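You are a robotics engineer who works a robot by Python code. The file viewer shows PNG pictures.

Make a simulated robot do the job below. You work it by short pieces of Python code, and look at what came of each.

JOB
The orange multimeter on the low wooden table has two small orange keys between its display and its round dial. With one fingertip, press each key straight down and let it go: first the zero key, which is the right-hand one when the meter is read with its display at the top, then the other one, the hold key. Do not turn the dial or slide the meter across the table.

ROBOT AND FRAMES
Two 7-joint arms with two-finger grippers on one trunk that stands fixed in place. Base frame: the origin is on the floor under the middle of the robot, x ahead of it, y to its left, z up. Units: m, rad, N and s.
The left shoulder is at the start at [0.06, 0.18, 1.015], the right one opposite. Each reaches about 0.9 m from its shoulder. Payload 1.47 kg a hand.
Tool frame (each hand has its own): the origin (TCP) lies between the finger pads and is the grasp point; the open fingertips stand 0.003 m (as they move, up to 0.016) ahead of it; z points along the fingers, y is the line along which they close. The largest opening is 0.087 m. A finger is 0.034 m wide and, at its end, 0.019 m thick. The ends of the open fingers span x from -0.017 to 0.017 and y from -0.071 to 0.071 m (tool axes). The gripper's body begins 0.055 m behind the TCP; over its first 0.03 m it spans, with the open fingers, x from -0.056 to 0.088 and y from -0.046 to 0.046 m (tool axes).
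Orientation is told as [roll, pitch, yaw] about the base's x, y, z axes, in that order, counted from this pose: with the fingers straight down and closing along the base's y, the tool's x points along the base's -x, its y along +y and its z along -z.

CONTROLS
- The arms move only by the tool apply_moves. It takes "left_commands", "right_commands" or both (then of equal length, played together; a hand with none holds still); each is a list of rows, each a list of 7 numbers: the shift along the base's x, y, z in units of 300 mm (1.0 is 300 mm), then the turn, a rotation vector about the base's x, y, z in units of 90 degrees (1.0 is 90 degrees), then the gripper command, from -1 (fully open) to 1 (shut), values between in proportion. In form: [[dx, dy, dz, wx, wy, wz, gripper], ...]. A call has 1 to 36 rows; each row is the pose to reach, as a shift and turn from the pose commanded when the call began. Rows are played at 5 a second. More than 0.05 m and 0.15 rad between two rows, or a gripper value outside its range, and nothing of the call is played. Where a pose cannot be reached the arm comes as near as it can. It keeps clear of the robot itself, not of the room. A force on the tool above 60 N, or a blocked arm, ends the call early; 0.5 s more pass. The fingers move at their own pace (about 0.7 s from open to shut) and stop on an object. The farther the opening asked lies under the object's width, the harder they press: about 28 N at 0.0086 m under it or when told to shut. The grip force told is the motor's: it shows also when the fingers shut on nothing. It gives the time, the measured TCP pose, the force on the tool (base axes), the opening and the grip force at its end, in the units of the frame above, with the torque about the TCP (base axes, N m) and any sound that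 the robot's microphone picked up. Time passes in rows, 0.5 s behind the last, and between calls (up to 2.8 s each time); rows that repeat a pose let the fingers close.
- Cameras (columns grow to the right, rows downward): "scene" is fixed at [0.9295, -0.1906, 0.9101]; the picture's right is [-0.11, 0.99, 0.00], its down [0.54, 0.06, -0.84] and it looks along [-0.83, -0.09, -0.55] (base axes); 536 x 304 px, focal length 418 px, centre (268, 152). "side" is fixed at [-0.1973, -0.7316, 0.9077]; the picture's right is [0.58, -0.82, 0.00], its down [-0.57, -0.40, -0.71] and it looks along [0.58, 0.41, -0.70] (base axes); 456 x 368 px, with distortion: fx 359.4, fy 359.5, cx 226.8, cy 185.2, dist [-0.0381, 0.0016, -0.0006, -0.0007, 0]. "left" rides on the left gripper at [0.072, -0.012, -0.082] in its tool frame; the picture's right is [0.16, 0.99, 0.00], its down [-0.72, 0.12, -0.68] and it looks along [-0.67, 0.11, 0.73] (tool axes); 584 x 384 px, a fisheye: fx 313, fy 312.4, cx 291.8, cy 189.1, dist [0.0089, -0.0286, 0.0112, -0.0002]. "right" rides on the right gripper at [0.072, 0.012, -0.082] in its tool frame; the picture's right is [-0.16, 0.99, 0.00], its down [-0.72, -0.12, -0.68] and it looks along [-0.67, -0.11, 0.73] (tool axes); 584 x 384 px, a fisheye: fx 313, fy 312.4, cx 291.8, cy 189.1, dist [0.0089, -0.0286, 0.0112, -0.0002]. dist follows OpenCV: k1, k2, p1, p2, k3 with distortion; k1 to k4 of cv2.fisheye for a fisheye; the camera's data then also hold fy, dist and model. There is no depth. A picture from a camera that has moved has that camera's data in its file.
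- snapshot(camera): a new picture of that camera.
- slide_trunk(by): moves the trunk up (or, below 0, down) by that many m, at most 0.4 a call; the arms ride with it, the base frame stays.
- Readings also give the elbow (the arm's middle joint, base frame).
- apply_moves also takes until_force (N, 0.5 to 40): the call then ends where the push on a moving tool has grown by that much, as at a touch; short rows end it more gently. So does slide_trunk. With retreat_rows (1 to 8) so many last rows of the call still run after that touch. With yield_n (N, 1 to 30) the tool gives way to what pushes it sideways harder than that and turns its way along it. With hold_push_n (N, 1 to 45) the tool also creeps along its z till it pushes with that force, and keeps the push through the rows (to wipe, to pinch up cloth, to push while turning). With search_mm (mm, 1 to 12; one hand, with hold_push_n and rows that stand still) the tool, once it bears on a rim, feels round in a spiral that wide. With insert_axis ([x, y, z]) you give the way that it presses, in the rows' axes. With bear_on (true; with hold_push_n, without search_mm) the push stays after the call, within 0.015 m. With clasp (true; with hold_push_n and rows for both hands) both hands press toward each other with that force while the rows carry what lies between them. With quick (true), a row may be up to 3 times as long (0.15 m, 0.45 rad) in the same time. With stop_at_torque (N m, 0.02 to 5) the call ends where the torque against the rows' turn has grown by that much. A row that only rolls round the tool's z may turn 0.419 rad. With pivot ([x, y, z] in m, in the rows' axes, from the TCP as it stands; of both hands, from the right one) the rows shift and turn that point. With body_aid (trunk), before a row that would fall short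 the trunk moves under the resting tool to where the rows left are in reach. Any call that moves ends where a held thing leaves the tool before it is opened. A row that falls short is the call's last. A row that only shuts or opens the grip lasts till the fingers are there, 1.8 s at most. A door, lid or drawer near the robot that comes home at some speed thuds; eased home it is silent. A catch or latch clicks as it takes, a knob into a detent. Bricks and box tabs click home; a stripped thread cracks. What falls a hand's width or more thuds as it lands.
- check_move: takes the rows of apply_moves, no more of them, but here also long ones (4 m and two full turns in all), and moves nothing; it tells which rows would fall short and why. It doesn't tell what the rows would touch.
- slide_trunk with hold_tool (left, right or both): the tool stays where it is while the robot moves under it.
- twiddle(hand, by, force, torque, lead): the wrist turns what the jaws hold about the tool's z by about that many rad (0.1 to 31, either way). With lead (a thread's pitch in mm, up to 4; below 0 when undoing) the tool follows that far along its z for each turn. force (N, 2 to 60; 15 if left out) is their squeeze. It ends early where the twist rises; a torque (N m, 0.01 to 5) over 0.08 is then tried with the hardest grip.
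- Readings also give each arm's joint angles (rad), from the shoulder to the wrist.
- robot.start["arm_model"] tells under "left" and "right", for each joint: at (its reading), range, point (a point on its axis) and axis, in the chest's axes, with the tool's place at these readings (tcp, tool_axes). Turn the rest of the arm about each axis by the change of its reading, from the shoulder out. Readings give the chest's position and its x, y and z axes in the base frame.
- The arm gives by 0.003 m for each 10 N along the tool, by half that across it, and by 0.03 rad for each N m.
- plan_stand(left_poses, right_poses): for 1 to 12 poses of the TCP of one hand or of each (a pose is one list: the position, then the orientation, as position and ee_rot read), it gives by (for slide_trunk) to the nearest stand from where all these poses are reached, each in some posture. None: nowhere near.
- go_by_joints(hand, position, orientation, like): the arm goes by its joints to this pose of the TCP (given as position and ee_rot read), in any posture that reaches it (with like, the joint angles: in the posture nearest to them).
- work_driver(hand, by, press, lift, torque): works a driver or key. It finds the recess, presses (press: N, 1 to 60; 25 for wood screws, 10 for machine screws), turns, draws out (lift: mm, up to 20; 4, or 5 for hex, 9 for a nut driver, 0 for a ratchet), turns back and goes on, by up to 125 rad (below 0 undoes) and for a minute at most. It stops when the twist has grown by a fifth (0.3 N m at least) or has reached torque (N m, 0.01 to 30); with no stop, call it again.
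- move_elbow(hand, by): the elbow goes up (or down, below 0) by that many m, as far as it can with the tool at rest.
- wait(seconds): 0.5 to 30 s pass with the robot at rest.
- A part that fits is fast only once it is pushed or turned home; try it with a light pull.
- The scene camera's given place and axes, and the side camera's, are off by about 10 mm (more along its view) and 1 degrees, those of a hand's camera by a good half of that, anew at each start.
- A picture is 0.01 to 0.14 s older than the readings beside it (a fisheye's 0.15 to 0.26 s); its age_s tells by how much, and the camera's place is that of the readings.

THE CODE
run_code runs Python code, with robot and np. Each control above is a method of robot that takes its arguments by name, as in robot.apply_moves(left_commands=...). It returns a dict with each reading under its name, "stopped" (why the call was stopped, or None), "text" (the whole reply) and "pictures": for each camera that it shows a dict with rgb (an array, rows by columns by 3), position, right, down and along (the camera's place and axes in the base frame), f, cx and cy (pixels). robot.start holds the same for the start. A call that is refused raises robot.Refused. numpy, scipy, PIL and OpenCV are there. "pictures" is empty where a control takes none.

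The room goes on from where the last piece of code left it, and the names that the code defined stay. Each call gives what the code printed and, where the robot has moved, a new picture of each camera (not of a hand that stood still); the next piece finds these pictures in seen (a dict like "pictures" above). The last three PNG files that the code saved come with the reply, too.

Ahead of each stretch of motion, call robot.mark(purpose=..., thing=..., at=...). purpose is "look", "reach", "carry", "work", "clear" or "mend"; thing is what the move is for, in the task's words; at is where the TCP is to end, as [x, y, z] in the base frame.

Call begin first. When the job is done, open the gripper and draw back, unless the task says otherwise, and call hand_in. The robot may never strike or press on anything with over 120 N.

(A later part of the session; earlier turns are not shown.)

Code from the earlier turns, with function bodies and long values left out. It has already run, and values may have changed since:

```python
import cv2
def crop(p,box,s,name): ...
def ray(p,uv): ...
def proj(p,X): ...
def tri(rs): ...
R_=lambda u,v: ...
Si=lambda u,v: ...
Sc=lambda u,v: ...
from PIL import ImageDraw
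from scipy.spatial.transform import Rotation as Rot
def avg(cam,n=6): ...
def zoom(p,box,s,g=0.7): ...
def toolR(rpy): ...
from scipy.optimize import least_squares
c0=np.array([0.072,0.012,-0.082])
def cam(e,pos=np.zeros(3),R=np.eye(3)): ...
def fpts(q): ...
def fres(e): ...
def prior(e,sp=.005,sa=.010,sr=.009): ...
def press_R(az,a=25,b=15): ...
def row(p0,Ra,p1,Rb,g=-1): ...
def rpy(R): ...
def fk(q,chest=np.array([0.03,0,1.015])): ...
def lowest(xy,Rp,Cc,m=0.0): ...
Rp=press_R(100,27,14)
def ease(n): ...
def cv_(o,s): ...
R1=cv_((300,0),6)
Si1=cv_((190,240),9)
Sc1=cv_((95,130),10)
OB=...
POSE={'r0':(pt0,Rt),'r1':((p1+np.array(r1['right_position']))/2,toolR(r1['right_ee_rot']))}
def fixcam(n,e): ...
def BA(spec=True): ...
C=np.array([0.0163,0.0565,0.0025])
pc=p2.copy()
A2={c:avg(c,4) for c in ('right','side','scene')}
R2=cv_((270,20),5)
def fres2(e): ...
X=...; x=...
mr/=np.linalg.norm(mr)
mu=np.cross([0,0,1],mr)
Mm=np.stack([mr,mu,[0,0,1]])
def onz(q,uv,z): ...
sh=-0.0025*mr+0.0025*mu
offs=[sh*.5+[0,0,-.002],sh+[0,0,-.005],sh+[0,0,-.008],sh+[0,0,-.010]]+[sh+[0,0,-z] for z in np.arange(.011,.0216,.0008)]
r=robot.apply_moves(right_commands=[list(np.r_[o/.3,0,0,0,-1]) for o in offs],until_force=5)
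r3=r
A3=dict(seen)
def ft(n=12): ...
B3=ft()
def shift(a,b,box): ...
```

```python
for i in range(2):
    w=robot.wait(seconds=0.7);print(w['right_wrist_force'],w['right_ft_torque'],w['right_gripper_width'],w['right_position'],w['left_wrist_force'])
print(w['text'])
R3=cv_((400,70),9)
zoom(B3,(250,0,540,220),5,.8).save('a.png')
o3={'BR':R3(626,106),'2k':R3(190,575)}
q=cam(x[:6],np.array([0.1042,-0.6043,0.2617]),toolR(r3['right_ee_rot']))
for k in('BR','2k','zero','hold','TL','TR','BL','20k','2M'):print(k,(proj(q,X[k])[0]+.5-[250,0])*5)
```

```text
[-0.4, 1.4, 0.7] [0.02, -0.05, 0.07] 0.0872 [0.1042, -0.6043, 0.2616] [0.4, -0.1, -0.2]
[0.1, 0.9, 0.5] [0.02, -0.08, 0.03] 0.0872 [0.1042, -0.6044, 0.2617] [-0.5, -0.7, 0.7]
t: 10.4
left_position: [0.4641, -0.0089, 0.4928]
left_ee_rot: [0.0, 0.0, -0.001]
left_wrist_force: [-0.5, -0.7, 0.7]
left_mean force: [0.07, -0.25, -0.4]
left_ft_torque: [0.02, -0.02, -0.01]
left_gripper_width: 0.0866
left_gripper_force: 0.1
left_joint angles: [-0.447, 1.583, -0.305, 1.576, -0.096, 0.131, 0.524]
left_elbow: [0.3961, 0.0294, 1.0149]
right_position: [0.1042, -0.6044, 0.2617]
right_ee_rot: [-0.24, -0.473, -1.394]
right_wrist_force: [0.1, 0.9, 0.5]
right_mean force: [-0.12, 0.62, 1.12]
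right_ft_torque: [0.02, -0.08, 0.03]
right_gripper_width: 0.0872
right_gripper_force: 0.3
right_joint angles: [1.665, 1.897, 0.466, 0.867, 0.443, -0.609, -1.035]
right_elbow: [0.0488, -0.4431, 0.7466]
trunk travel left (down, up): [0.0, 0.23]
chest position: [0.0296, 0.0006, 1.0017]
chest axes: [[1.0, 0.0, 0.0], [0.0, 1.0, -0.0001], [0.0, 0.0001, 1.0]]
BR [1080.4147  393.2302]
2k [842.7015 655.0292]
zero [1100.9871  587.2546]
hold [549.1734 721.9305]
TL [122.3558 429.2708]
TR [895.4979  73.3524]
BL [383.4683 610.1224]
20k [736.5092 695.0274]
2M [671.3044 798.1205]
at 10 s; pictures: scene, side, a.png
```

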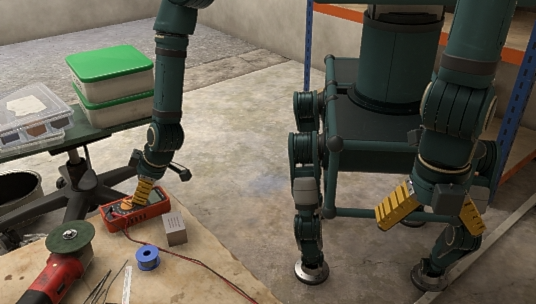

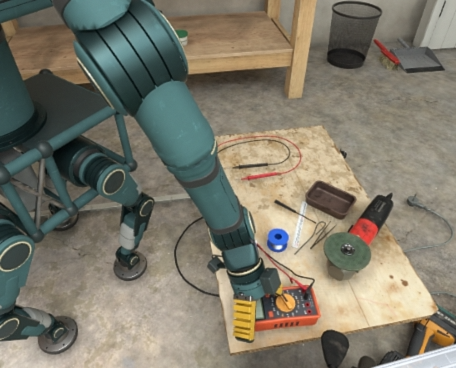

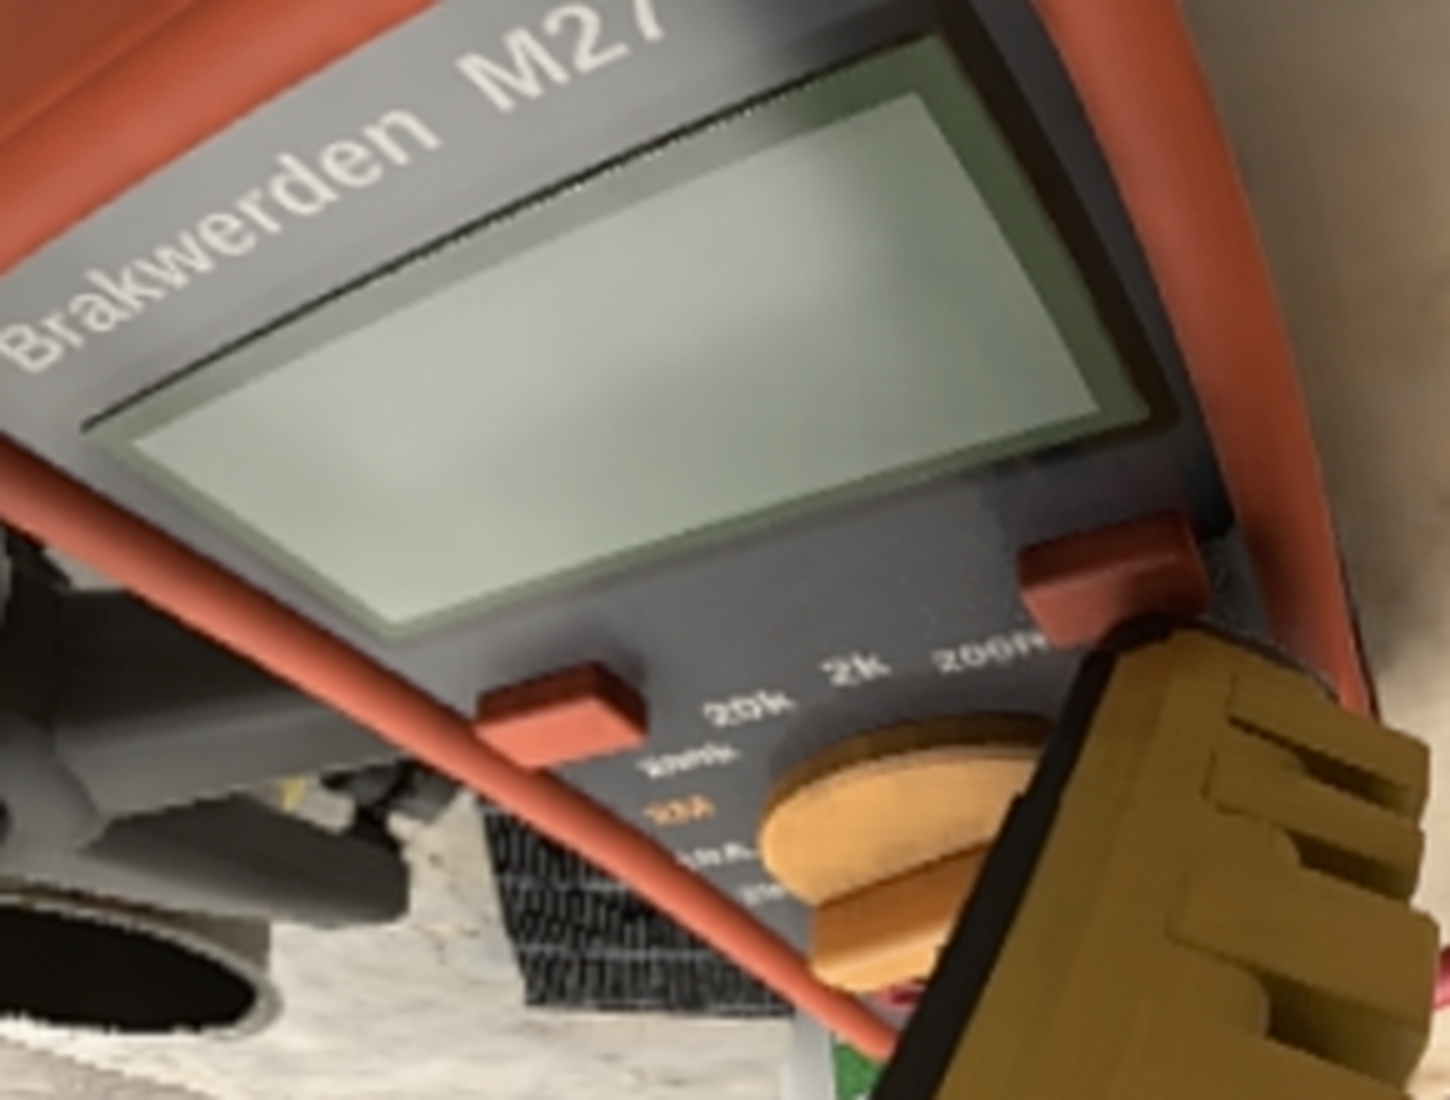

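```python
R3=cv_((250,0),5)
OB['r3']={'TL':R3(131,441),'TR':R3(917,90),'BR':R3(1098,409),'BL':R3(394,622),'2k':R3(855,668),'20k':R3(749,707),'200k':R3(688,760),'2M':R3(680,810),'hold':R3(561,733)}
POSE['r3']=(np.array([0.1039,-0.6044,0.2618]),toolR(r3['right_ee_rot']))
x,cs,ps,X=BA(True);print(x[:42].reshape(-1,6),X['zero'],X['hold'])
qt=cam(x[:6]);p3,Rr3=ps['r3']
Z13=cv_((430,90),13)
for uv in((560,455),(620,422),(660,415),(760,430),(900,485),(1050,565)):
    o,d=ray(qt,Z13(*uv))
    print(uv,'on key plane',Mm@(onz(cs['r3'],Z13(*uv),X['zero'][2])-X['zero']))
    for xx in(.017,.015,.013):
        T=o+d*(xx-o[0])/d[0];print('    tool',T,'meter',Mm@(p3+Rr3@T-X['zero']))
print('C',Mm@(p3+Rr3@C-X['zero']))
print('key now',[Mm@(onz(cs['r3'],Z13(*u),X['zero'][2])-X['zero']) for u in((312,362),(745,265),(805,410),(405,520))])
# rim: silhouette tangents in the meter's cross-section
for v,uv in (('r3',R3(1290,440)),('r3',R3(1205,440)),('r2',R2(1165,320)),('r2',R2(1065,320)),('r1',R1(1135,370)),('r1',R1(1050,370)),('scene',Sc1(520,762)),('side',Si1(695,432))):
    o,d=ray(cs[v],uv);o=Mm@(o-X['zero']);d=Mm@d
    print(v,[o+d*(z-o[2])/d[2] for z in(-.004,0,.003)])
```

```text
r0 rms 0.41730483775782934 max 1.432990346797233
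r1 rms 0.26083893815738873 max 0.7995961195125005
side rms 0.30141532287021167 max 0.7840640368892764
scene rms 0.20253560923135053 max 0.67749006378898
r2 rms 0.1568455888270186 max 0.28300452655574304
r3 rms 0.0910301527408012 max 0.18321525086599877
side r1 0 [-0.4021  0.2953]
side r1 0 [-1.01   -0.3443]
side r1 11 [-0.2405  0.3858]
side r1 11 [-0.0953  0.8344]
side r0 0 [0.2896 0.5588]
side r0 0 [-0.0847 -0.3153]
side r0 11 [ 0.5826 -0.7074]
side r0 11 [-0.1826  0.1562]
scene r1 0 [ 0.1972 -0.1431]
scene r1 0 [1.2712 1.2342]
scene r1 11 [-0.8275 -0.6289]
scene r1 11 [0.4928 0.7272]
side r2 0 [-0.4348 -0.5025]
side r2 0 [-0.5008 -0.3505]
side r2 11 [-0.1222  0.0103]
side r2 11 [0.1239 0.721 ]
scene r2 0 [-0.4208 -0.3067]
scene r2 0 [-0.134  0.795]
scene r2 11 [-0.1285 -0.7304]
scene r2 11 [0.508  0.3349]
[[-0.0032 -0.002   0.0064  0.0045  0.0046  0.0058]
 [ 0.0026 -0.003  -0.0061  0.0045 -0.0051 -0.0079]
 [ 0.0023  0.0056 -0.0072 -0.0159  0.0071 -0.0076]
 [-0.0002 -0.0002 -0.0003 -0.0008 -0.0001 -0.0001]
 [-0.0003  0.0001  0.0003  0.0005  0.0007 -0.    ]
 [ 0.0011  0.0002  0.0006 -0.0003 -0.0004  0.0001]
 [-0.0003 -0.     -0.0007 -0.      0.0002  0.    ]] [ 0.1589 -0.588   0.2368] [ 0.1248 -0.6168  0.2368]
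(560, 455) on key plane [-0.0008 -0.0028  0.    ]
    tool [0.017  0.0587 0.0016] meter [0.0001 0.0017 0.0027]
    tool [0.015  0.0605 0.0046] meter [-0.0006 -0.0017  0.0007]
    tool [0.013  0.0624 0.0076] meter [-0.0013 -0.0051 -0.0014]
(620, 422) on key plane [ 0.0011 -0.0019  0.    ]
    tool [0.017  0.0611 0.0029] meter [ 0.0015 -0.      0.0011]
    tool [0.015  0.0631 0.0059] meter [ 0.0008 -0.0035 -0.001 ]
    tool [0.013 0.065 0.009] meter [ 0.0002 -0.007  -0.0031]
(660, 415) on key plane [ 0.0022 -0.002   0.    ]
    tool [0.017  0.0624 0.0031] meter [ 0.0024 -0.0008  0.0007]
    tool [0.015  0.0644 0.0061] meter [ 0.0018 -0.0044 -0.0015]
    tool [0.013  0.0664 0.0092] meter [ 0.0012 -0.0079 -0.0036]
(760, 430) on key plane [ 0.0046 -0.0037  0.    ]
    tool [0.017  0.0649 0.0021] meter [ 0.0048 -0.0021  0.001 ]
    tool [0.015  0.0671 0.0051] meter [ 0.0043 -0.0056 -0.0011]
    tool [0.013  0.0692 0.0081] meter [ 0.0038 -0.0092 -0.0033]
(900, 485) on key plane [ 0.0077 -0.0079  0.    ]
    tool [ 0.017   0.0677 -0.0007] meter [ 0.0082 -0.0029  0.0029]
    tool [0.015  0.0699 0.0022] meter [ 0.0078 -0.0065  0.0008]
    tool [0.013  0.0721 0.0051] meter [ 0.0075 -0.0101 -0.0013]
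(1050, 565) on key plane [ 0.0111 -0.0137  0.    ]
    tool [ 0.017   0.0701 -0.0045] meter [ 0.0118 -0.0033  0.0056]
    tool [ 0.015   0.0725 -0.0018] meter [ 0.0115 -0.0069  0.0037]
    tool [0.013  0.0748 0.001 ] meter [ 0.0113 -0.0106  0.0017]
C [-0.0023  0.0022  0.0028]
key now [array([-0.0056,  0.0041,  0.    ]), array([0.006 , 0.0039, 0.    ]), array([ 0.006 , -0.0032,  0.    ]), array([-0.0057, -0.0043,  0.    ])]
r3 [array([ 0.0147,  0.0072, -0.004 ]), array([0.0149, 0.0127, 0.    ]), array([0.0151, 0.0169, 0.003 ])]
r3 [array([ 0.0094,  0.0092, -0.004 ]), array([0.01  , 0.0146, 0.    ]), array([0.0104, 0.0187, 0.003 ])]
r2 [array([ 0.0158, -0.0084, -0.004 ]), array([ 0.0161, -0.0031,  0.    ]), array([0.0164, 0.0008, 0.003 ])]
r2 [array([ 0.0086, -0.0056, -0.004 ]), array([ 0.0093, -0.0005,  0.    ]), array([0.0098, 0.0034, 0.003 ])]
r1 [array([ 0.0154, -0.0071, -0.004 ]), array([ 0.0158, -0.0025,  0.    ]), array([0.0161, 0.0009, 0.003 ])]
r1 [array([ 0.0079, -0.0041, -0.004 ]), array([0.0086, 0.0004, 0.    ]), array([0.0091, 0.0038, 0.003 ])]
scene [array([ 0.006 ,  0.0029, -0.004 ]), array([0.011 , 0.0017, 0.    ]), array([0.0147, 0.0008, 0.003 ])]
side [array([ 0.0157, -0.0029, -0.004 ]), array([ 0.0134, -0.0022,  0.    ]), array([ 0.0117, -0.0017,  0.003 ])]
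at 10 s; pictures: none, as the robot has not moved
```

```python
robot.mark(purpose='work',thing='zero key of the multimeter',at=[0.104,-0.6044,0.2585])
r=robot.apply_moves(right_commands=[[0,0,-z/.3,0,0,0,-1] for z in(.001,.002,.003,.004)],until_force=16); r4=r
print('\n'.join(l for l in r['text'].split('\n') if not l.startswith('left')))
B4=avg('right',2)
zoom(B4,(430,90,520,160),13,.6).save('a.png')
zoom(B4,(250,0,540,220),5,.8).save('b.png')
```

```text
t: 11.6
right_position: [0.1031, -0.6047, 0.2599]
right_ee_rot: [-0.228, -0.477, -1.403]
right_wrist_force: [-1.2, 1.6, 8.5]
right_ft_torque: [-0.02, -0.57, 0.05]
right_gripper_width: 0.0865
right_gripper_force: 0.1
right_joint angles: [1.667, 1.904, 0.468, 0.857, 0.426, -0.595, -1.019]
right_elbow: [0.0468, -0.4405, 0.745]
right joints allow a turn about the tool's z of: [4.363, -3.84]
trunk travel left (down, up): [0.0, 0.23]
chest position: [0.0295, 0.001, 1.0017]
chest axes: [[1.0, 0.0, 0.0002], [0.0, 1.0, -0.0006], [-0.0002, 0.0006, 1.0]]
at 12 s; pictures: scene, side, a.png, b.png
```

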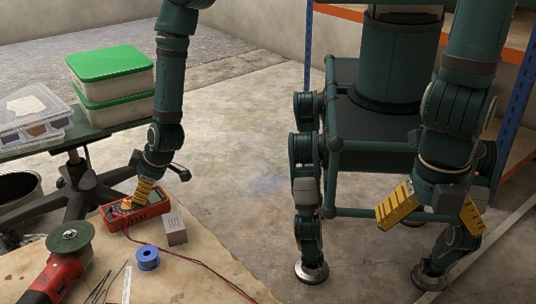

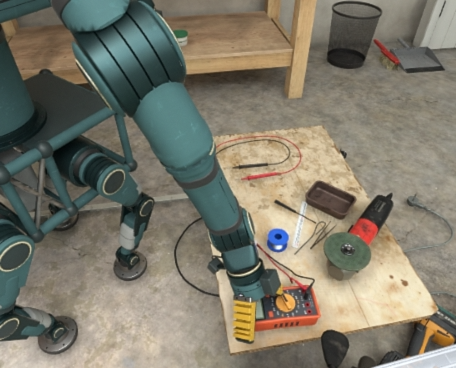

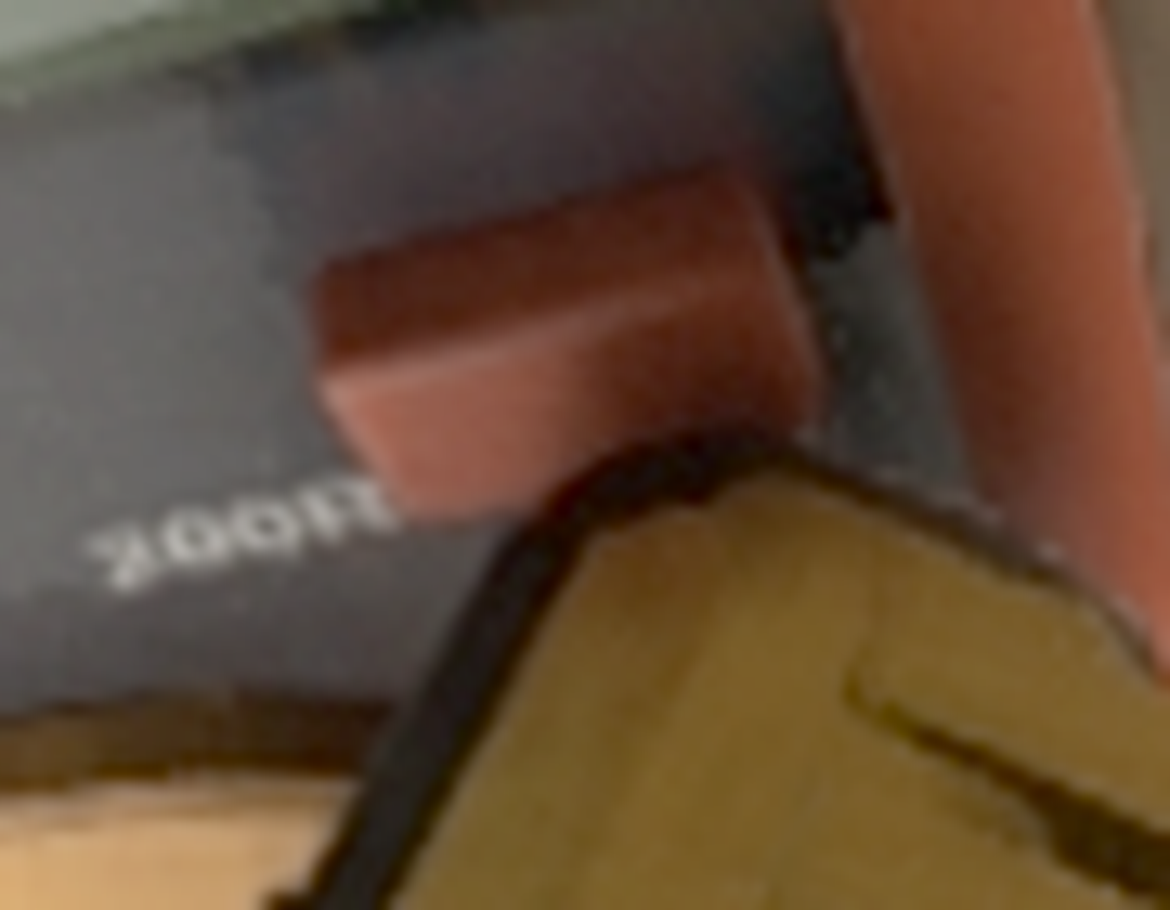

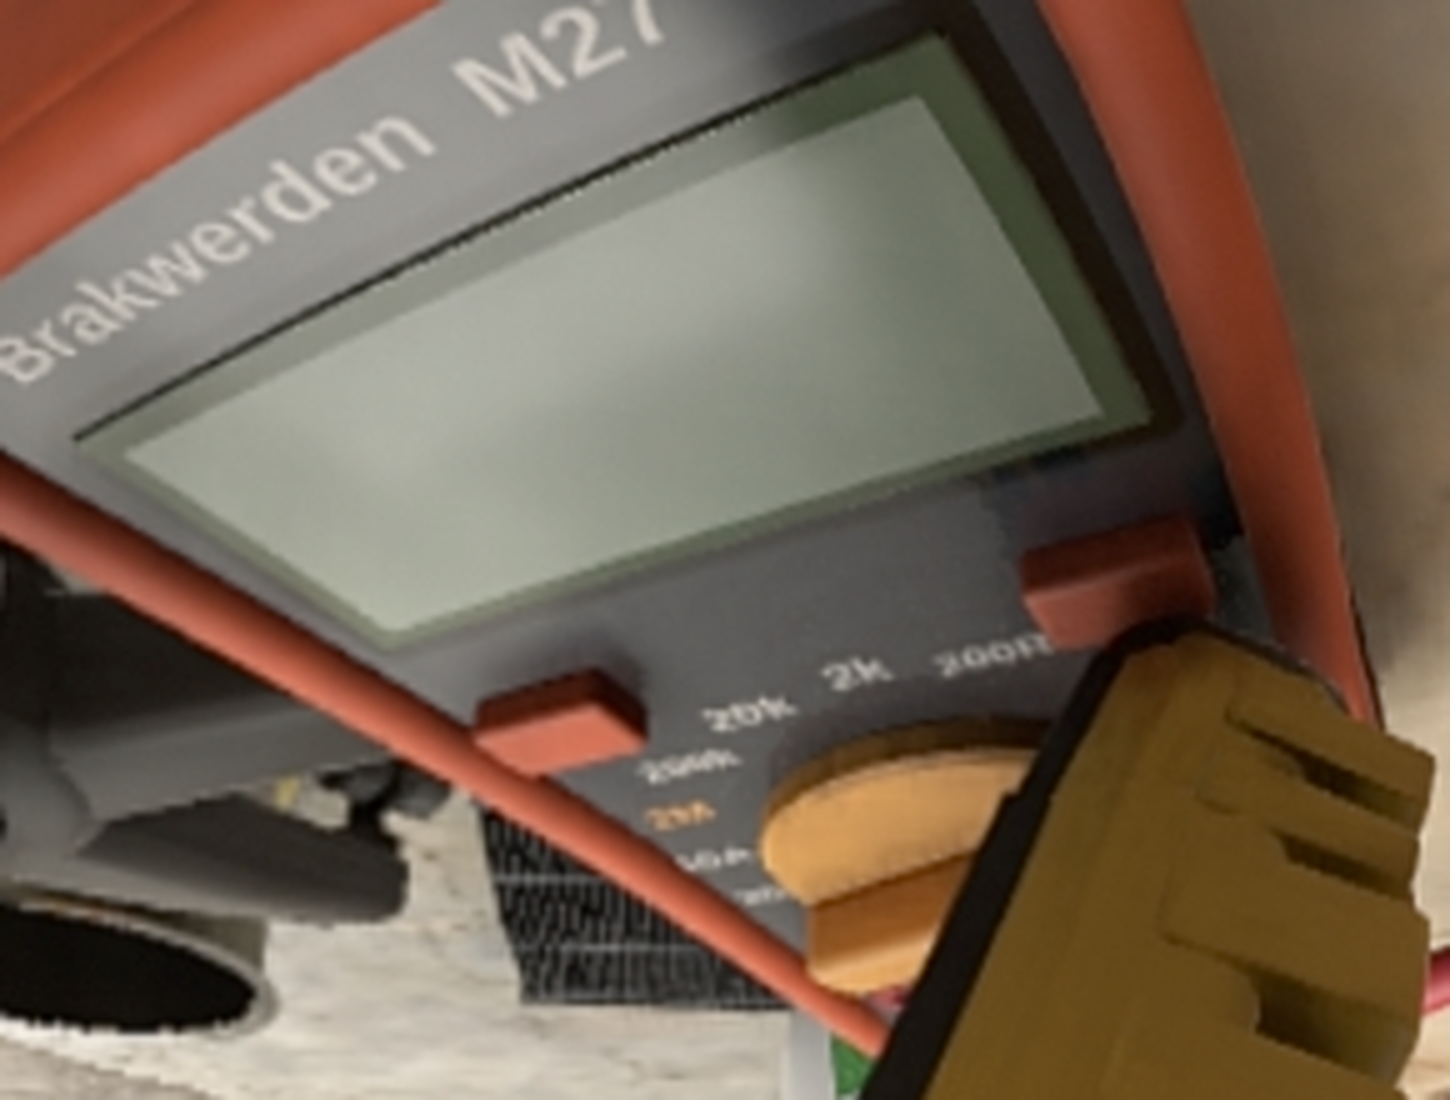

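```python
Z=X['zero'].copy();Hk=X['hold'].copy()
print('box',[X[k] for k in('b1','b2','b3','b4')])
T=tri([ray(cs['r0'],R_(405,611)),ray(cs['side'],Si1(872,548)),ray(cs['scene'],Sc1(325,715)),ray(cs['r1'],R1(852,748))]);print('ridge mark',Mm@(T[0]-Z),T[1])
pts=np.array([Mm@(onz(cs['r2'],R2(*u),Z[2])-Z) for u in((620,610),(650,560),(720,522),(820,506),(900,512),(965,535),(640,660))])[:,:2]
cf=least_squares(lambda c:np.linalg.norm(pts-c[:2],axis=1)-c[2],[-.022,-.033,.019]).x;print('dial',cf)
prof={'box':[(.044,-.013),(.056,.003),(.071,-.0084),(.0754,-.0128),(.066,-.025)],
      'vis':[(.044,-.013),(.055,.0),(.0595,.003),(.063,.0045),(.066,.0036),(.0713,-.003),(.0754,-.0128),(.066,-.025)]}
def cloud(pr):
    pr=np.array(pr);l=np.concatenate([np.linspace(a,b,12) for a,b in zip(pr[:-1],pr[1:])])
    return np.array([[xx,y,z] for xx in np.linspace(-.0165,.0165,34) for y,z in l])
CL={k:cloud(v) for k,v in prof.items()}
C2=np.array([.016,.060,.004])
def clear(R,key,aim,p=None):
    out={}
    for k,c in CL.items():
        pp=key+Mm.T@np.r_[aim,0]-R@C2 if p is None else p
        W=(pp+c@R.T-Z)@Mm.T;lo=W[W[:,2].argmin()].copy()
        if p is None:W[:,2]-=lo[2]
        m=np.linalg.norm(W[:,:2]-cf[:2],axis=1)<.0205;rm=((W[:,0]>.009)&(W[:,0]<.016))|((W[:,0]<-.0537)&(W[:,0]>-.061))
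        out[k]=(np.round((lo-Mm@(key-Z))*1e3,1),round(W[m,2].min()*1e3,1) if m.any() else 99,round(W[rm,2].min()*1e3,1) if rm.any() else 99)
    return ' '.join(f'{k}: low{v[0]} dial {v[1]} rim {v[2]};' for k,v in out.items())
print('now',clear(ps['r3'][1],Z,None,ps['r3'][0]))
for az in(35,42,50,58):
  for a,b in((27,14),(32,14),(32,22),(27,22)):
    R=press_R(az,a,b);print('zero',az,a,b,'reach %.0f'%(1e3*(Z[2]-lowest(Z[:2],R,C2)[0]+.014)),clear(R,Z,[.001,0]))
for az in(60,75,90):
    R=press_R(az,32,18);print('hold',az,'reach %.0f'%(1e3*(Z[2]-lowest(Hk[:2],R,C2)[0]+.014)),clear(R,Hk,[.001,0]))
```

```text
box [array([ 0.1992, -0.5304,  0.2418]), array([ 0.1801, -0.4897,  0.2393]), array([ 0.2418, -0.4605,  0.2403]), array([ 0.2606, -0.4997,  0.2407])]
ridge mark [-0.0251 -0.0348  0.0094] [0.00046418143072256914, 0.0005733453707381821, 0.0011405782077103703, 0.0009000316859089397]
dial [-0.0226 -0.0331  0.0189]
now box: low[-2.8  2.5  2.4] dial 12.8 rim 7.2; vis: low[ 2.1 -1.9 -0.4] dial 10.1 rim 2.6;
zero 35 27 14 reach -260 box: low[2.6 3.5 1.5] dial 16.7 rim 11.9; vis: low[ 0.6 -2.8 -1.3] dial 17.7 rim 15.5;
zero 35 32 14 reach -262 box: low[2.8 3.5 1.4] dial 18.6 rim 9.9; vis: low[ 0.5 -2.8 -1.3] dial 19.5 rim 12.4;
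zero 35 32 22 reach -277 box: low[3.  3.2 1.8] dial 13.7 rim 10.4; vis: low[-0.1 -5.6 -1.9] dial 16.0 rim 13.8;
zero 35 27 22 reach -275 box: low[2.8 3.2 1.9] dial 12.3 rim 12.5; vis: low[ 0.1 -5.7 -1.9] dial 14.5 rim 15.8;
zero 42 27 14 reach -0 box: low[2.2 3.7 1.5] dial 16.9 rim 12.9; vis: low[ 1.  -2.8 -1.3] dial 15.6 rim 15.7;
zero 42 32 14 reach -270 box: low[2.3 3.7 1.4] dial 19.1 rim 10.1; vis: low[ 0.9 -2.8 -1.3] dial 17.8 rim 12.8;
zero 42 32 22 reach -259 box: low[2.6 3.4 1.8] dial 14.7 rim 9.7; vis: low[ 0.6 -5.7 -1.9] dial 15.3 rim 13.3;
zero 42 27 22 reach -258 box: low[2.4 3.4 1.9] dial 13.0 rim 12.6; vis: low[ 0.8 -5.7 -1.9] dial 13.4 rim 16.4;
zero 50 27 14 reach -1 box: low[1.7 3.8 1.5] dial 16.6 rim 7.9; vis: low[ 1.4 -2.8 -1.3] dial 13.9 rim 10.9;
zero 50 32 14 reach -19 box: low[1.8 3.8 1.4] dial 19.0 rim 6.8; vis: low[ 1.3 -2.8 -1.3] dial 16.1 rim 9.1;
zero 50 32 22 reach -256 box: low[2.1 3.6 1.8] dial 15.5 rim 5.3; vis: low[ 1.4 -5.7 -1.9] dial 14.3 rim 8.7;
zero 50 27 22 reach -272 box: low[2.  3.5 1.9] dial 13.4 rim 6.4; vis: low[ 1.6 -5.7 -1.9] dial 12.4 rim 10.4;
zero 58 27 14 reach -3 box: low[1.1 3.9 1.5] dial 16.6 rim 6.6; vis: low[ 1.8 -2.7 -1.3] dial 12.2 rim 7.5;
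zero 58 32 14 reach -149 box: low[1.3 3.9 1.4] dial 19.0 rim 5.7; vis: low[ 1.6 -2.7 -1.3] dial 14.6 rim 6.4;
zero 58 32 22 reach -24 box: low[1.6 3.7 1.8] dial 16.0 rim 4.2; vis: low[ 2.2 -5.6 -1.9] dial 13.8 rim 6.4;
zero 58 27 22 reach -8 box: low[1.5 3.6 1.9] dial 13.9 rim 4.4; vis: low[ 2.4 -5.6 -1.9] dial 11.7 rim 7.4;
hold 60 reach -22 box: low[1.3 3.8 1.6] dial 7.0 rim 6.9; vis: low[ 2.6 -5.6 -1.5] dial 9.5 rim 7.5;
hold 75 reach 20 box: low[0.3 3.8 1.6] dial 8.7 rim 7.4; vis: low[ 4.  -5.  -1.5] dial 11.8 rim 9.1;
hold 90 reach 24 box: low[-0.7  3.5  1.6] dial 12.4 rim 8.5; vis: low[ 5.2 -4.  -1.5] dial 15.4 rim 11.7;
at 12 s; pictures: none, as the robot has not moved
```

```python
Sh=np.array([0.06,-0.1797,1.001])
ax1=np.array([0,0.3429,-0.9394]);u0=np.array([0,-np.sin(np.radians(36.05)),-np.cos(np.radians(36.05))])
EL=Sh+0.3659*Rot.from_rotvec(np.outer(np.linspace(-.8,.8,161),ax1)).apply(u0)
def reach(key,R,Cc=C2):
    w=key-R@(Cc+[0,0,.1924]);h=np.linalg.norm(w[:2]-Sh[:2])
    if h>0.414:z=Sh[2]-np.sqrt(.7039**2-h*h)
    else:
        d=np.linalg.norm(EL[:,:2]-w[:2],axis=1);z=np.min(EL[d<.338,2]-np.sqrt(.338**2-d[d<.338]**2))
    return round(1e3*(w[2]-z),1),round(h,3)
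print(reach(Z,Rp),reach(Hk,Rp))
for az in(45,55,65,75,85,100,120,135,150):
  for a,b in((27,10),(33,10),(38,10),(38,16)):
    R=press_R(az,a,b);cb=Z+R@(np.array([.088,.03,-.065])-C2);of=(R@np.array([0,-.12,0]))[2]
    print('zero',az,a,b,reach(Z,R),clear(R,Z,[0,.001]),'cam',np.round(cb,3),'other %.0f'%(of*1e3))
for az in(75,85,100,115):
  for a,b in((33,10),(38,10)):
    R=press_R(az,a,b);print('hold',az,a,b,reach(Hk,R),clear(R,Hk,[0,.001]))
```

```text
(np.float64(34.9), np.float64(0.341)) (np.float64(25.2), np.float64(0.364))
zero 45 27 10 (np.float64(23.7), np.float64(0.362)) box: low[0.9 4.9 1.3] dial 19.1 rim 13.1; vis: low[ 0.2 -1.9 -1.1] dial 16.9 rim 15.5; cam [ 0.215 -0.507  0.269] other 19
zero 45 33 10 (np.float64(17.2), np.float64(0.355)) box: low[1.  4.9 1.1] dial 21.9 rim 9.7; vis: low[ 0.1 -1.9 -1.1] dial 19.8 rim 12.5; cam [ 0.217 -0.505  0.259] other 17
zero 45 38 10 (np.float64(9.6), np.float64(0.35)) box: low[1.1 4.9 1. ] dial 24.7 rim 8.3; vis: low[ 0.  -1.9 -1.1] dial 23.2 rim 10.4; cam [ 0.218 -0.504  0.25 ] other 16
zero 45 38 16 (np.float64(1.6), np.float64(0.37)) box: low[1.4 4.7 1.3] dial 21.1 rim 7.5; vis: low[-0.2 -1.8 -1.3] dial 20.4 rim 10.4; cam [ 0.225 -0.508  0.251] other 26
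zero 55 27 10 (np.float64(28.3), np.float64(0.352)) box: low[0.2 4.9 1.3] dial 18.3 rim 8.5; vis: low[ 0.7 -1.8 -1.1] dial 14.4 rim 10.4; cam [ 0.2   -0.498  0.269] other 19
zero 55 33 10 (np.float64(23.0), np.float64(0.342)) box: low[0.3 5.  1.1] dial 21.4 rim 7.2; vis: low[ 0.6 -1.8 -1.1] dial 17.3 rim 9.1; cam [ 0.202 -0.496  0.259] other 17
zero 55 38 10 (np.float64(16.3), np.float64(0.334)) box: low[0.4 5.  1. ] dial 24.6 rim 6.8; vis: low[ 0.5 -1.8 -1.1] dial 20.1 rim 7.9; cam [ 0.203 -0.495  0.25 ] other 16
zero 55 38 16 (np.float64(10.0), np.float64(0.352)) box: low[0.7 4.9 1.3] dial 21.8 rim 5.4; vis: low[ 0.3 -1.8 -1.3] dial 18.6 rim 7.4; cam [ 0.21  -0.498  0.251] other 26
zero 65 27 10 (np.float64(31.7), np.float64(0.345)) box: low[-0.5  4.9  1.3] dial 17.4 rim 7.0; vis: low[ 1.2 -1.6 -1.1] dial 11.6 rim 7.5; cam [ 0.184 -0.492  0.269] other 19
zero 65 33 10 (np.float64(27.3), np.float64(0.331)) box: low[-0.4  5.   1.1] dial 20.9 rim 6.6; vis: low[ 1.1 -1.7 -1.1] dial 14.4 rim 6.3; cam [ 0.185 -0.49   0.259] other 17
zero 65 38 10 (np.float64(21.3), np.float64(0.32)) box: low[-0.3  5.   1. ] dial 24.0 rim 5.6; vis: low[ 1.  -1.7 -1.1] dial 17.3 rim 6.0; cam [ 0.186 -0.488  0.25 ] other 16
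zero 65 38 16 (np.float64(16.7), np.float64(0.336)) box: low[0.  4.9 1.3] dial 22.1 rim 4.4; vis: low[ 0.8 -1.7 -1.3] dial 16.7 rim 5.1; cam [ 0.193 -0.491  0.251] other 26
zero 75 27 10 (np.float64(33.9), np.float64(0.34)) box: low[-1.2  4.8  1.3] dial 15.3 rim 6.3; vis: low[ 1.6 -1.4 -1.1] dial 10.6 rim 5.3; cam [ 0.167 -0.489  0.269] other 19
zero 75 33 10 (np.float64(30.3), np.float64(0.323)) box: low[-1.1  4.9  1.1] dial 18.9 rim 5.9; vis: low[ 1.5 -1.4 -1.1] dial 13.3 rim 4.6; cam [ 0.168 -0.487  0.259] other 17
zero 75 38 10 (np.float64(24.7), np.float64(0.311)) box: low[-1.   4.9  1. ] dial 22.8 rim 4.9; vis: low[ 1.4 -1.5 -1.1] dial 15.7 rim 4.3; cam [ 0.168 -0.485  0.25 ] other 16
zero 75 38 16 (np.float64(21.7), np.float64(0.323)) box: low[-0.7  4.9  1.3] dial 21.4 rim 3.9; vis: low[ 1.2 -1.5 -1.3] dial 15.4 rim 3.9; cam [ 0.176 -0.486  0.251] other 26
zero 85 27 10 (np.float64(34.8), np.float64(0.338)) box: low[-1.8  4.5  1.3] dial 12.7 rim 6.3; vis: low[ 2.  -1.  -1.1] dial 10.4 rim 4.4; cam [ 0.15  -0.49   0.269] other 19
zero 85 33 10 (np.float64(31.9), np.float64(0.32)) box: low[-1.7  4.6  1.1] dial 16.3 rim 5.3; vis: low[ 1.9 -1.1 -1.1] dial 13.1 rim 3.7; cam [ 0.15  -0.487  0.259] other 17
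zero 85 38 10 (np.float64(26.8), np.float64(0.305)) box: low[-1.6  4.7  1. ] dial 19.7 rim 4.9; vis: low[ 1.9 -1.2 -1.1] dial 15.7 rim 3.5; cam [ 0.15  -0.485  0.25 ] other 16
zero 85 38 16 (np.float64(25.3), np.float64(0.313)) box: low[-1.3  4.7  1.3] dial 19.6 rim 3.9; vis: low[ 1.6 -1.2 -1.3] dial 15.4 rim 3.2; cam [ 0.158 -0.485  0.251] other 26
zero 100 27 10 (np.float64(33.9), np.float64(0.341)) box: low[-2.6  3.9  1.3] dial 11.3 rim 5.6; vis: low[ 2.5 -0.5 -1.1] dial 10.9 rim 3.5; cam [ 0.125 -0.495  0.269] other 19
zero 100 33 10 (np.float64(31.7), np.float64(0.322)) box: low[-2.6  4.   1.1] dial 14.2 rim 5.3; vis: low[ 2.4 -0.6 -1.1] dial 13.6 rim 2.9; cam [ 0.124 -0.492  0.259] other 17
zero 100 38 10 (np.float64(27.1), np.float64(0.306)) box: low[-2.5  4.1  1. ] dial 17.2 rim 4.9; vis: low[ 2.4 -0.6 -1.1] dial 16.6 rim 2.7; cam [ 0.124 -0.491  0.25 ] other 16
zero 100 38 16 (np.float64(27.9), np.float64(0.306)) box: low[-2.3  4.2  1.3] dial 17.2 rim 3.9; vis: low[ 2.2 -0.7 -1.3] dial 16.6 rim 2.5; cam [ 0.131 -0.489  0.251] other 26
zero 120 27 10 (np.float64(28.2), np.float64(0.355)) box: low[-3.5  2.9  1.3] dial 11.8 rim 5.6; vis: low[ 2.8  0.5 -1.1] dial 14.9 rim 3.0; cam [ 0.095 -0.512  0.269] other 19
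zero 120 33 10 (np.float64(26.3), np.float64(0.338)) box: low[-3.5  3.   1.1] dial 14.7 rim 5.3; vis: low[ 2.8  0.4 -1.1] dial 18.5 rim 2.9; cam [ 0.094 -0.51   0.259] other 17
zero 120 38 10 (np.float64(22.2), np.float64(0.324)) box: low[-3.5  3.1  1. ] dial 17.9 rim 4.9; vis: low[ 2.8  0.3 -1.1] dial 21.8 rim 2.3; cam [ 0.093 -0.509  0.25 ] other 16
zero 120 38 16 (np.float64(26.4), np.float64(0.314)) box: low[-3.2  3.3  1.3] dial 18.5 rim 3.9; vis: low[ 2.6  0.1 -1.3] dial 22.2 rim 1.8; cam [ 0.099 -0.504  0.251] other 26
zero 135 27 10 (np.float64(20.2), np.float64(0.372)) box: low[-3.9  1.9  1.3] dial 18.9 rim 6.3; vis: low[ 2.9  1.2 -1.1] dial 23.3 rim 3.0; cam [ 0.078 -0.532  0.269] other 19
zero 135 33 10 (np.float64(18.1), np.float64(0.357)) box: low[-3.9  2.   1.1] dial 24.8 rim 5.9; vis: low[ 2.9  1.1 -1.1] dial 29.6 rim 2.9; cam [ 0.076 -0.53   0.259] other 17
zero 135 38 10 (np.float64(13.7), np.float64(0.346)) box: low[-3.9  2.1  1. ] dial 99 rim 5.6; vis: low[ 2.9  1.  -1.1] dial 99 rim 2.7; cam [ 0.075 -0.528  0.25 ] other 16
zero 135 38 16 (np.float64(20.9), np.float64(0.331)) box: low[-3.7  2.4  1.3] dial 99 rim 4.4; vis: low[ 2.8  0.8 -1.3] dial 99 rim 2.1; cam [ 0.079 -0.522  0.251] other 26
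zero 150 27 10 (np.float64(9.1), np.float64(0.391)) box: low[-4.   0.9  1.3] dial 30.9 rim 7.0; vis: low[ 2.7  2.  -1.1] dial 33.3 rim 3.9; cam [ 0.066 -0.555  0.269] other 19
zero 150 33 10 (np.float64(5.8), np.float64(0.381)) box: low[-4.   1.   1.1] dial 99 rim 7.1; vis: low[ 2.7  1.8 -1.1] dial 99 rim 3.7; cam [ 0.063 -0.553  0.259] other 17
zero 150 38 10 (np.float64(0.7), np.float64(0.374)) box: low[-4.   1.1  1. ] dial 99 rim 6.8; vis: low[ 2.8  1.8 -1.1] dial 99 rim 3.5; cam [ 0.062 -0.552  0.25 ] other 16
zero 150 38 16 (np.float64(11.3), np.float64(0.354)) box: low[-3.9  1.4  1.3] dial 99 rim 4.9; vis: low[ 2.7  1.5 -1.3] dial 99 rim 2.5; cam [ 0.065 -0.545  0.251] other 26
hold 75 33 10 (np.float64(23.9), np.float64(0.343)) box: low[-1.1  4.9  1.1] dial 99 rim 6.5; vis: low[ 1.5 -1.4 -1.1] dial 99 rim 8.7;
hold 75 38 10 (np.float64(19.8), np.float64(0.329)) box: low[-1.   4.9  1. ] dial 99 rim 8.0; vis: low[ 1.4 -1.5 -1.1] dial 99 rim 10.3;
hold 85 33 10 (np.float64(24.7), np.float64(0.341)) box: low[-1.7  4.6  1.1] dial 99 rim 7.1; vis: low[ 1.9 -1.1 -1.1] dial 99 rim 10.3;
hold 85 38 10 (np.float64(21.0), np.float64(0.326)) box: low[-1.6  4.7  1. ] dial 99 rim 8.6; vis: low[ 1.9 -1.2 -1.1] dial 99 rim 12.1;
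hold 100 33 10 (np.float64(22.9), np.float64(0.346)) box: low[-2.6  4.   1.1] dial 21.4 rim 8.7; vis: low[ 2.4 -0.6 -1.1] dial 23.1 rim 13.8;
hold 100 38 10 (np.float64(19.6), np.float64(0.331)) box: low[-2.5  4.1  1. ] dial 23.8 rim 10.5; vis: low[ 2.4 -0.6 -1.1] dial 25.8 rim 15.7;
hold 115 33 10 (np.float64(17.1), np.float64(0.359)) box: low[-3.3  3.3  1.1] dial 21.7 rim 14.1; vis: low[ 2.7  0.1 -1.1] dial 18.6 rim 16.6;
hold 115 38 10 (np.float64(14.0), np.float64(0.345)) box: low[-3.3  3.4  1. ] dial 24.4 rim 14.1; vis: low[ 2.7  0.  -1.1] dial 21.3 rim 16.2;
at 12 s; pictures: none, as the robot has not moved
```

```python
from scipy.spatial.transform import Slerp
pc=np.array([0.1039,-0.6040,0.2573]);Rcmd=Rp.copy()
Rz=press_R(52,32,10)
tipZ=Z+Mm.T@np.array([0,.0015,0])
t0=pc+Rcmd@C2;print(t0-Z)
sl=Slerp([0,1],Rot.from_matrix([Rcmd,Rz]))
ss=np.r_[0,0,ease(11)]
hs=[.003,.009,.013,.015,.016,.016,.016,.016,.015,.014,.012,.010,.008]
rows=[]
for s,h in zip(ss,hs):
    R=sl(s).as_matrix();t=t0*(1-s)+tipZ*s;t[2]=Z[2]+h;pe=t-R@C2;rows.append(row(pc,Rcmd,pe,R))
print(robot.check_move(right_commands=rows+[row(pc,Rcmd,pe-[0,0,.016],Rz)])['text'])
robot.mark(purpose='mend',thing='zero key of the multimeter',at=[float(v) for v in pe])
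def show(r):print('\n'.join(l for l in r['text'].split('\n') if not l.startswith(('left','chest','trunk'))))
r5=robot.apply_moves(right_commands=rows);show(r5);pc=pe.copy();Rcmd=Rz.copy();print(pc,rpy(Rz))
B5=avg('right',3)
zoom(B5,(294,0,584,220),5,.7).save('a.png')
```

```text
[ 0.0004 -0.0002 -0.0031]
every row is in reach
t: 14.7
right_position: [0.1077, -0.5557, 0.2659]
right_ee_rot: [-0.178, -0.556, -2.231]
right_wrist_force: [-0.5, 0.2, 0.3]
right_ft_torque: [0.02, -0.01, -0.01]
right_gripper_width: 0.0868
right_gripper_force: 0.0
right_joint angles: [1.63, 1.976, 0.679, 0.84, 0.782, -0.96, -0.705]
right_elbow: [0.0651, -0.4298, 0.7295]
right joints allow a turn about the tool's z of: [3.84, -2.443]
[ 0.1082 -0.5556  0.2654] [-0.1745 -0.5585 -2.234 ]
at 15 s; pictures: scene, right, side, a.png
```

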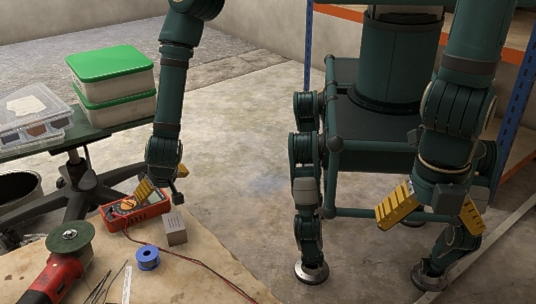

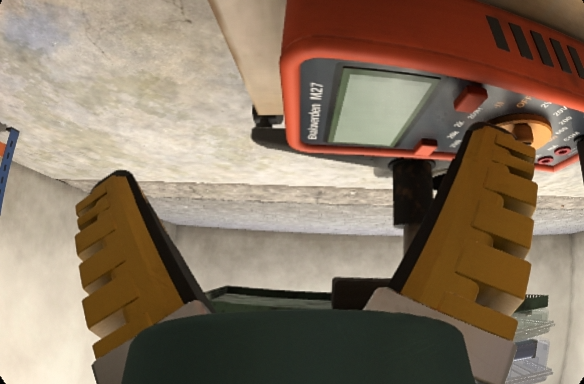

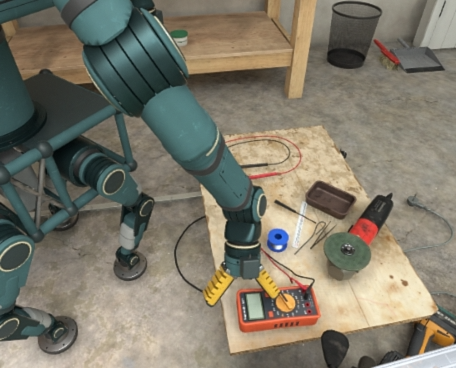

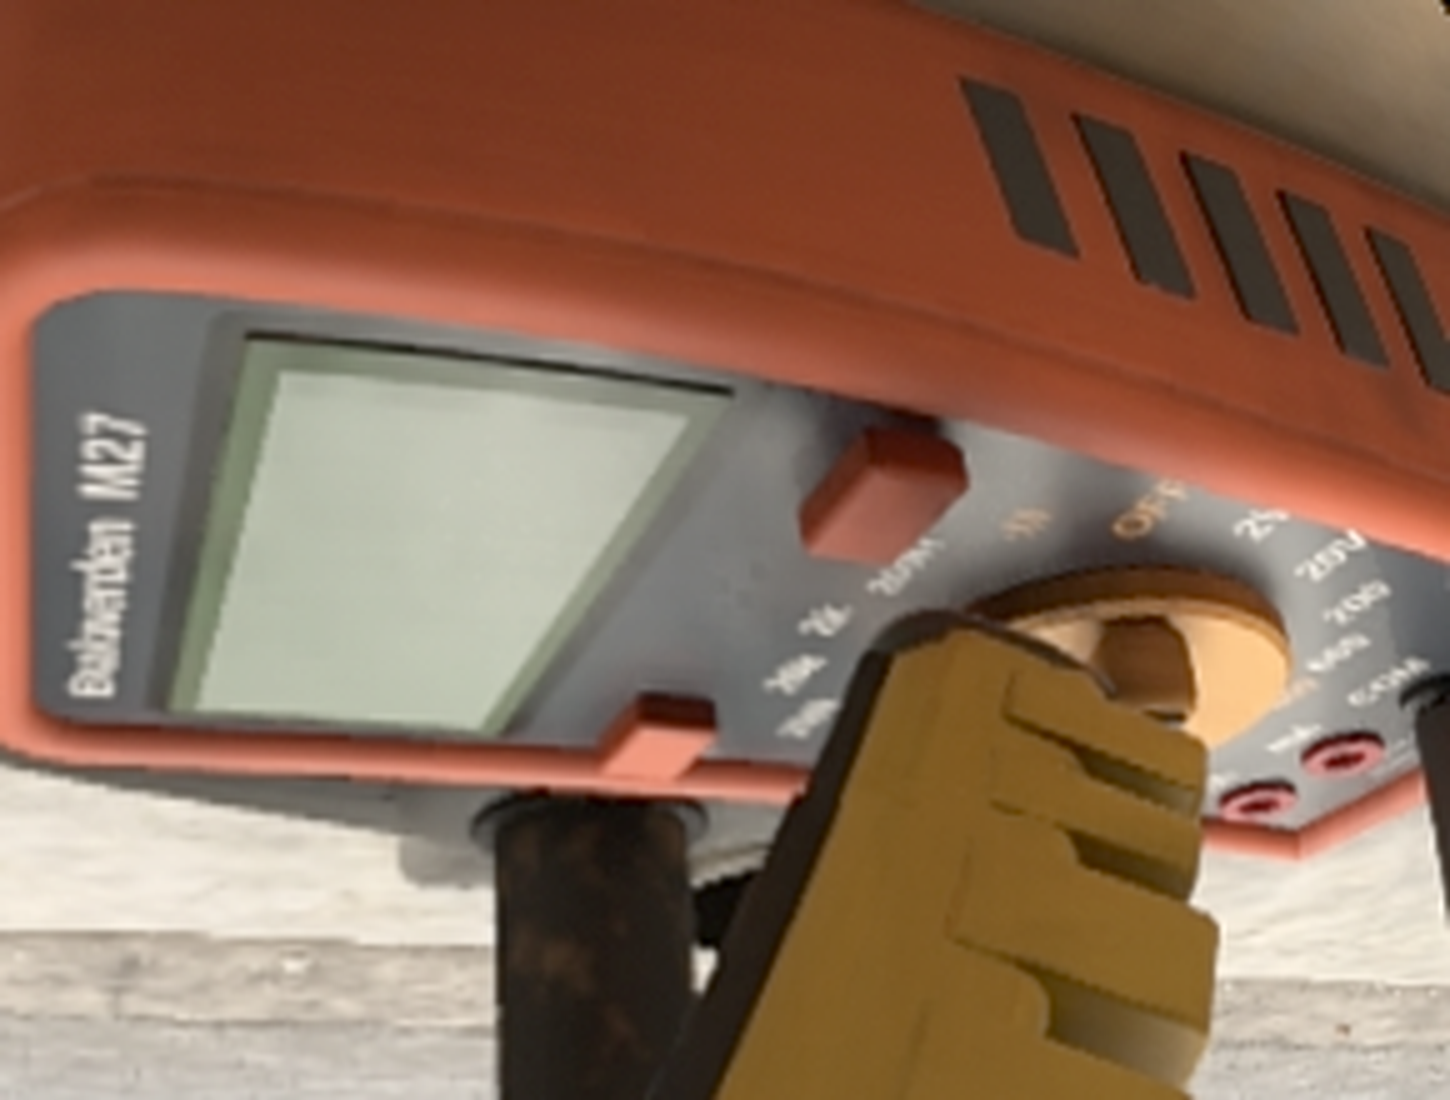

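```python
import io,contextlib
R5=cv_((294,0),5)
OB['r5']={'TL':R5(195,707),'TR':R5(280,372),'BR':R5(688,415),'BL':R5(479,733),'zero':R5(884,519),'hold':R5(659,753),'dio':R5(1026,523),'2k':R5(824,620),'20k':R5(795,674),'200k':R5(808,718),'s1':R5(1257,801),'s2':R5(1343,755)}
POSE['r5']=((pc+np.array(r5['right_position']))/2,toolR(r5['right_ee_rot']))
with contextlib.redirect_stdout(io.StringIO()) as o_: x,cs,ps,X=BA(True)
print([l for l in o_.getvalue().split('\n') if 'rms' in l]);print(x[:48].reshape(-1,6),X['zero'],X['hold'])
qt=cam(x[:6]);p5,Rr5=ps['r5']
Z=X['zero'].copy();Hk=X['hold'].copy()
im=zoom(B5,(430,70,530,150),11,.6);D=ImageDraw.Draw(im)
for uv in((620,422),(660,415)):
  o,d=ray(qt,Z13(*uv))
  for xx in(.017,.016,.015):
    T=o+d*(xx-o[0])/d[0];W=p5+Rr5@T;print(T,Mm@(W-Z));W[2]=Z[2]
    u=(proj(cs['r5'],W)[0]+.5-[430,70])*11;D.ellipse([u[0]-5,u[1]-5,u[0]+5,u[1]+5],fill='cyan')
im.save('a.png');print(clear(Rr5,Z,None,p5))
```

```text
['r0 rms 0.4673670533130204 max 1.5516584125248656', 'r1 rms 0.26413358234494455 max 0.7316728703394801', 'side rms 0.35840834359058305 max 0.9974679128987418', 'scene rms 0.2225143824036559 max 0.7728601214531636', 'r2 rms 0.18666756088728897 max 0.41564182619117673', 'r3 rms 0.13691774362291198 max 0.2667899289614297', 'r5 rms 0.294913831687679 max 0.8349728193217913']
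[[-0.0035 -0.0021  0.006   0.0041  0.0066  0.0055]
 [ 0.0028 -0.0038 -0.0056  0.0049 -0.0038 -0.008 ]
 [ 0.0005  0.0064 -0.0064 -0.0144  0.0089 -0.0085]
 [-0.0001  0.     -0.0002 -0.0002 -0.0005 -0.0004]
 [-0.0005 -0.      0.0004  0.0007  0.0009  0.0001]
 [ 0.0007  0.0003  0.0007  0.     -0.0003  0.0004]
 [-0.0006  0.     -0.0006  0.0004  0.0004 -0.0001]
 [ 0.0005 -0.0004 -0.0003 -0.0011 -0.0003  0.0001]] [ 0.1585 -0.5876  0.2375] [ 0.1245 -0.6164  0.2374]
[0.017  0.0609 0.0023] [ 0.0019 -0.0002  0.008 ]
[0.016  0.0618 0.0038] [ 0.0003 -0.0012  0.0071]
[0.015  0.0628 0.0053] [-0.0012 -0.0023  0.0062]
[0.017  0.0622 0.0025] [ 0.0019 -0.0015  0.0076]
[0.016  0.0632 0.004 ] [ 0.0004 -0.0025  0.0067]
[0.015  0.0642 0.0055] [-0.0012 -0.0036  0.0058]
box: low[0.5 4.5 8.4] dial 29.1 rim 16.5; vis: low[ 0.5 -2.2  6.1] dial 22.9 rim 15.9;
at 15 s; pictures: a.png
```

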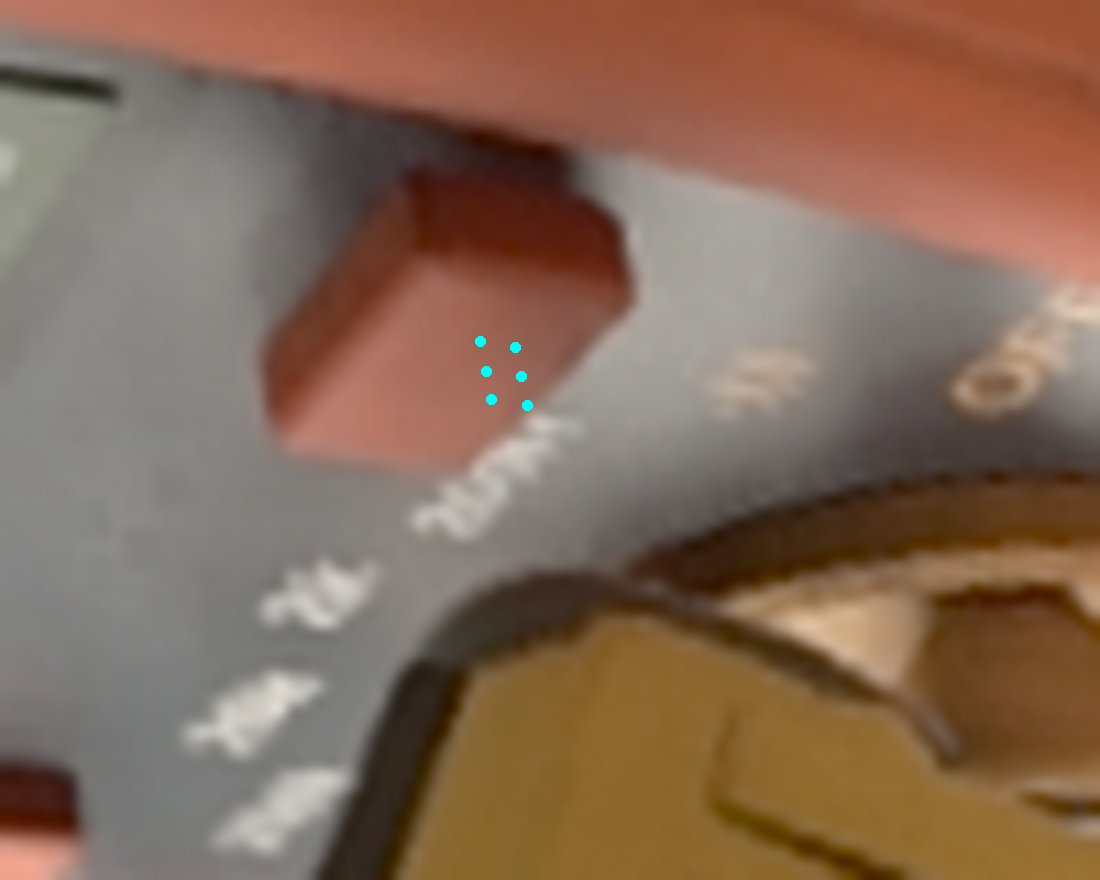

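```python
sh=0.0012*mu+0.0005*mr
offs=[sh+[0,0,-z] for z in(.003,.006,.008,.0095,.011,.012)]
robot.mark(purpose='work',thing='zero key of the multimeter',at=[float(v) for v in pc+offs[-1]])
r6=robot.apply_moves(right_commands=[list(np.r_[o/.3,0,0,0,-1]) for o in offs],until_force=14);show(r6)
if not r6['stopped']:pc=pc+offs[-1]
print(pc)
B6=avg('right',2)
zoom(B6,(430,80,530,160),11,.6).save('a.png')
zoom(B6,(294,0,584,220),5,.7).save('b.png')
```

```text
t: 16.2
right_position: [0.1071, -0.5557, 0.2557]
right_ee_rot: [-0.164, -0.557, -2.242]
right_wrist_force: [-1.0, 1.4, 6.7]
right_ft_torque: [-0.19, -0.28, 0.07]
right_gripper_width: 0.0871
right_gripper_force: 0.3
right_joint angles: [1.609, 2.011, 0.681, 0.766, 0.784, -0.923, -0.714]
right_elbow: [0.0703, -0.4166, 0.7199]
right joints allow a turn about the tool's z of: [3.665, -2.443]
heard: click
[ 0.1078 -0.5544  0.2534]
at 16 s; pictures: scene, right, side, a.png, b.png
```

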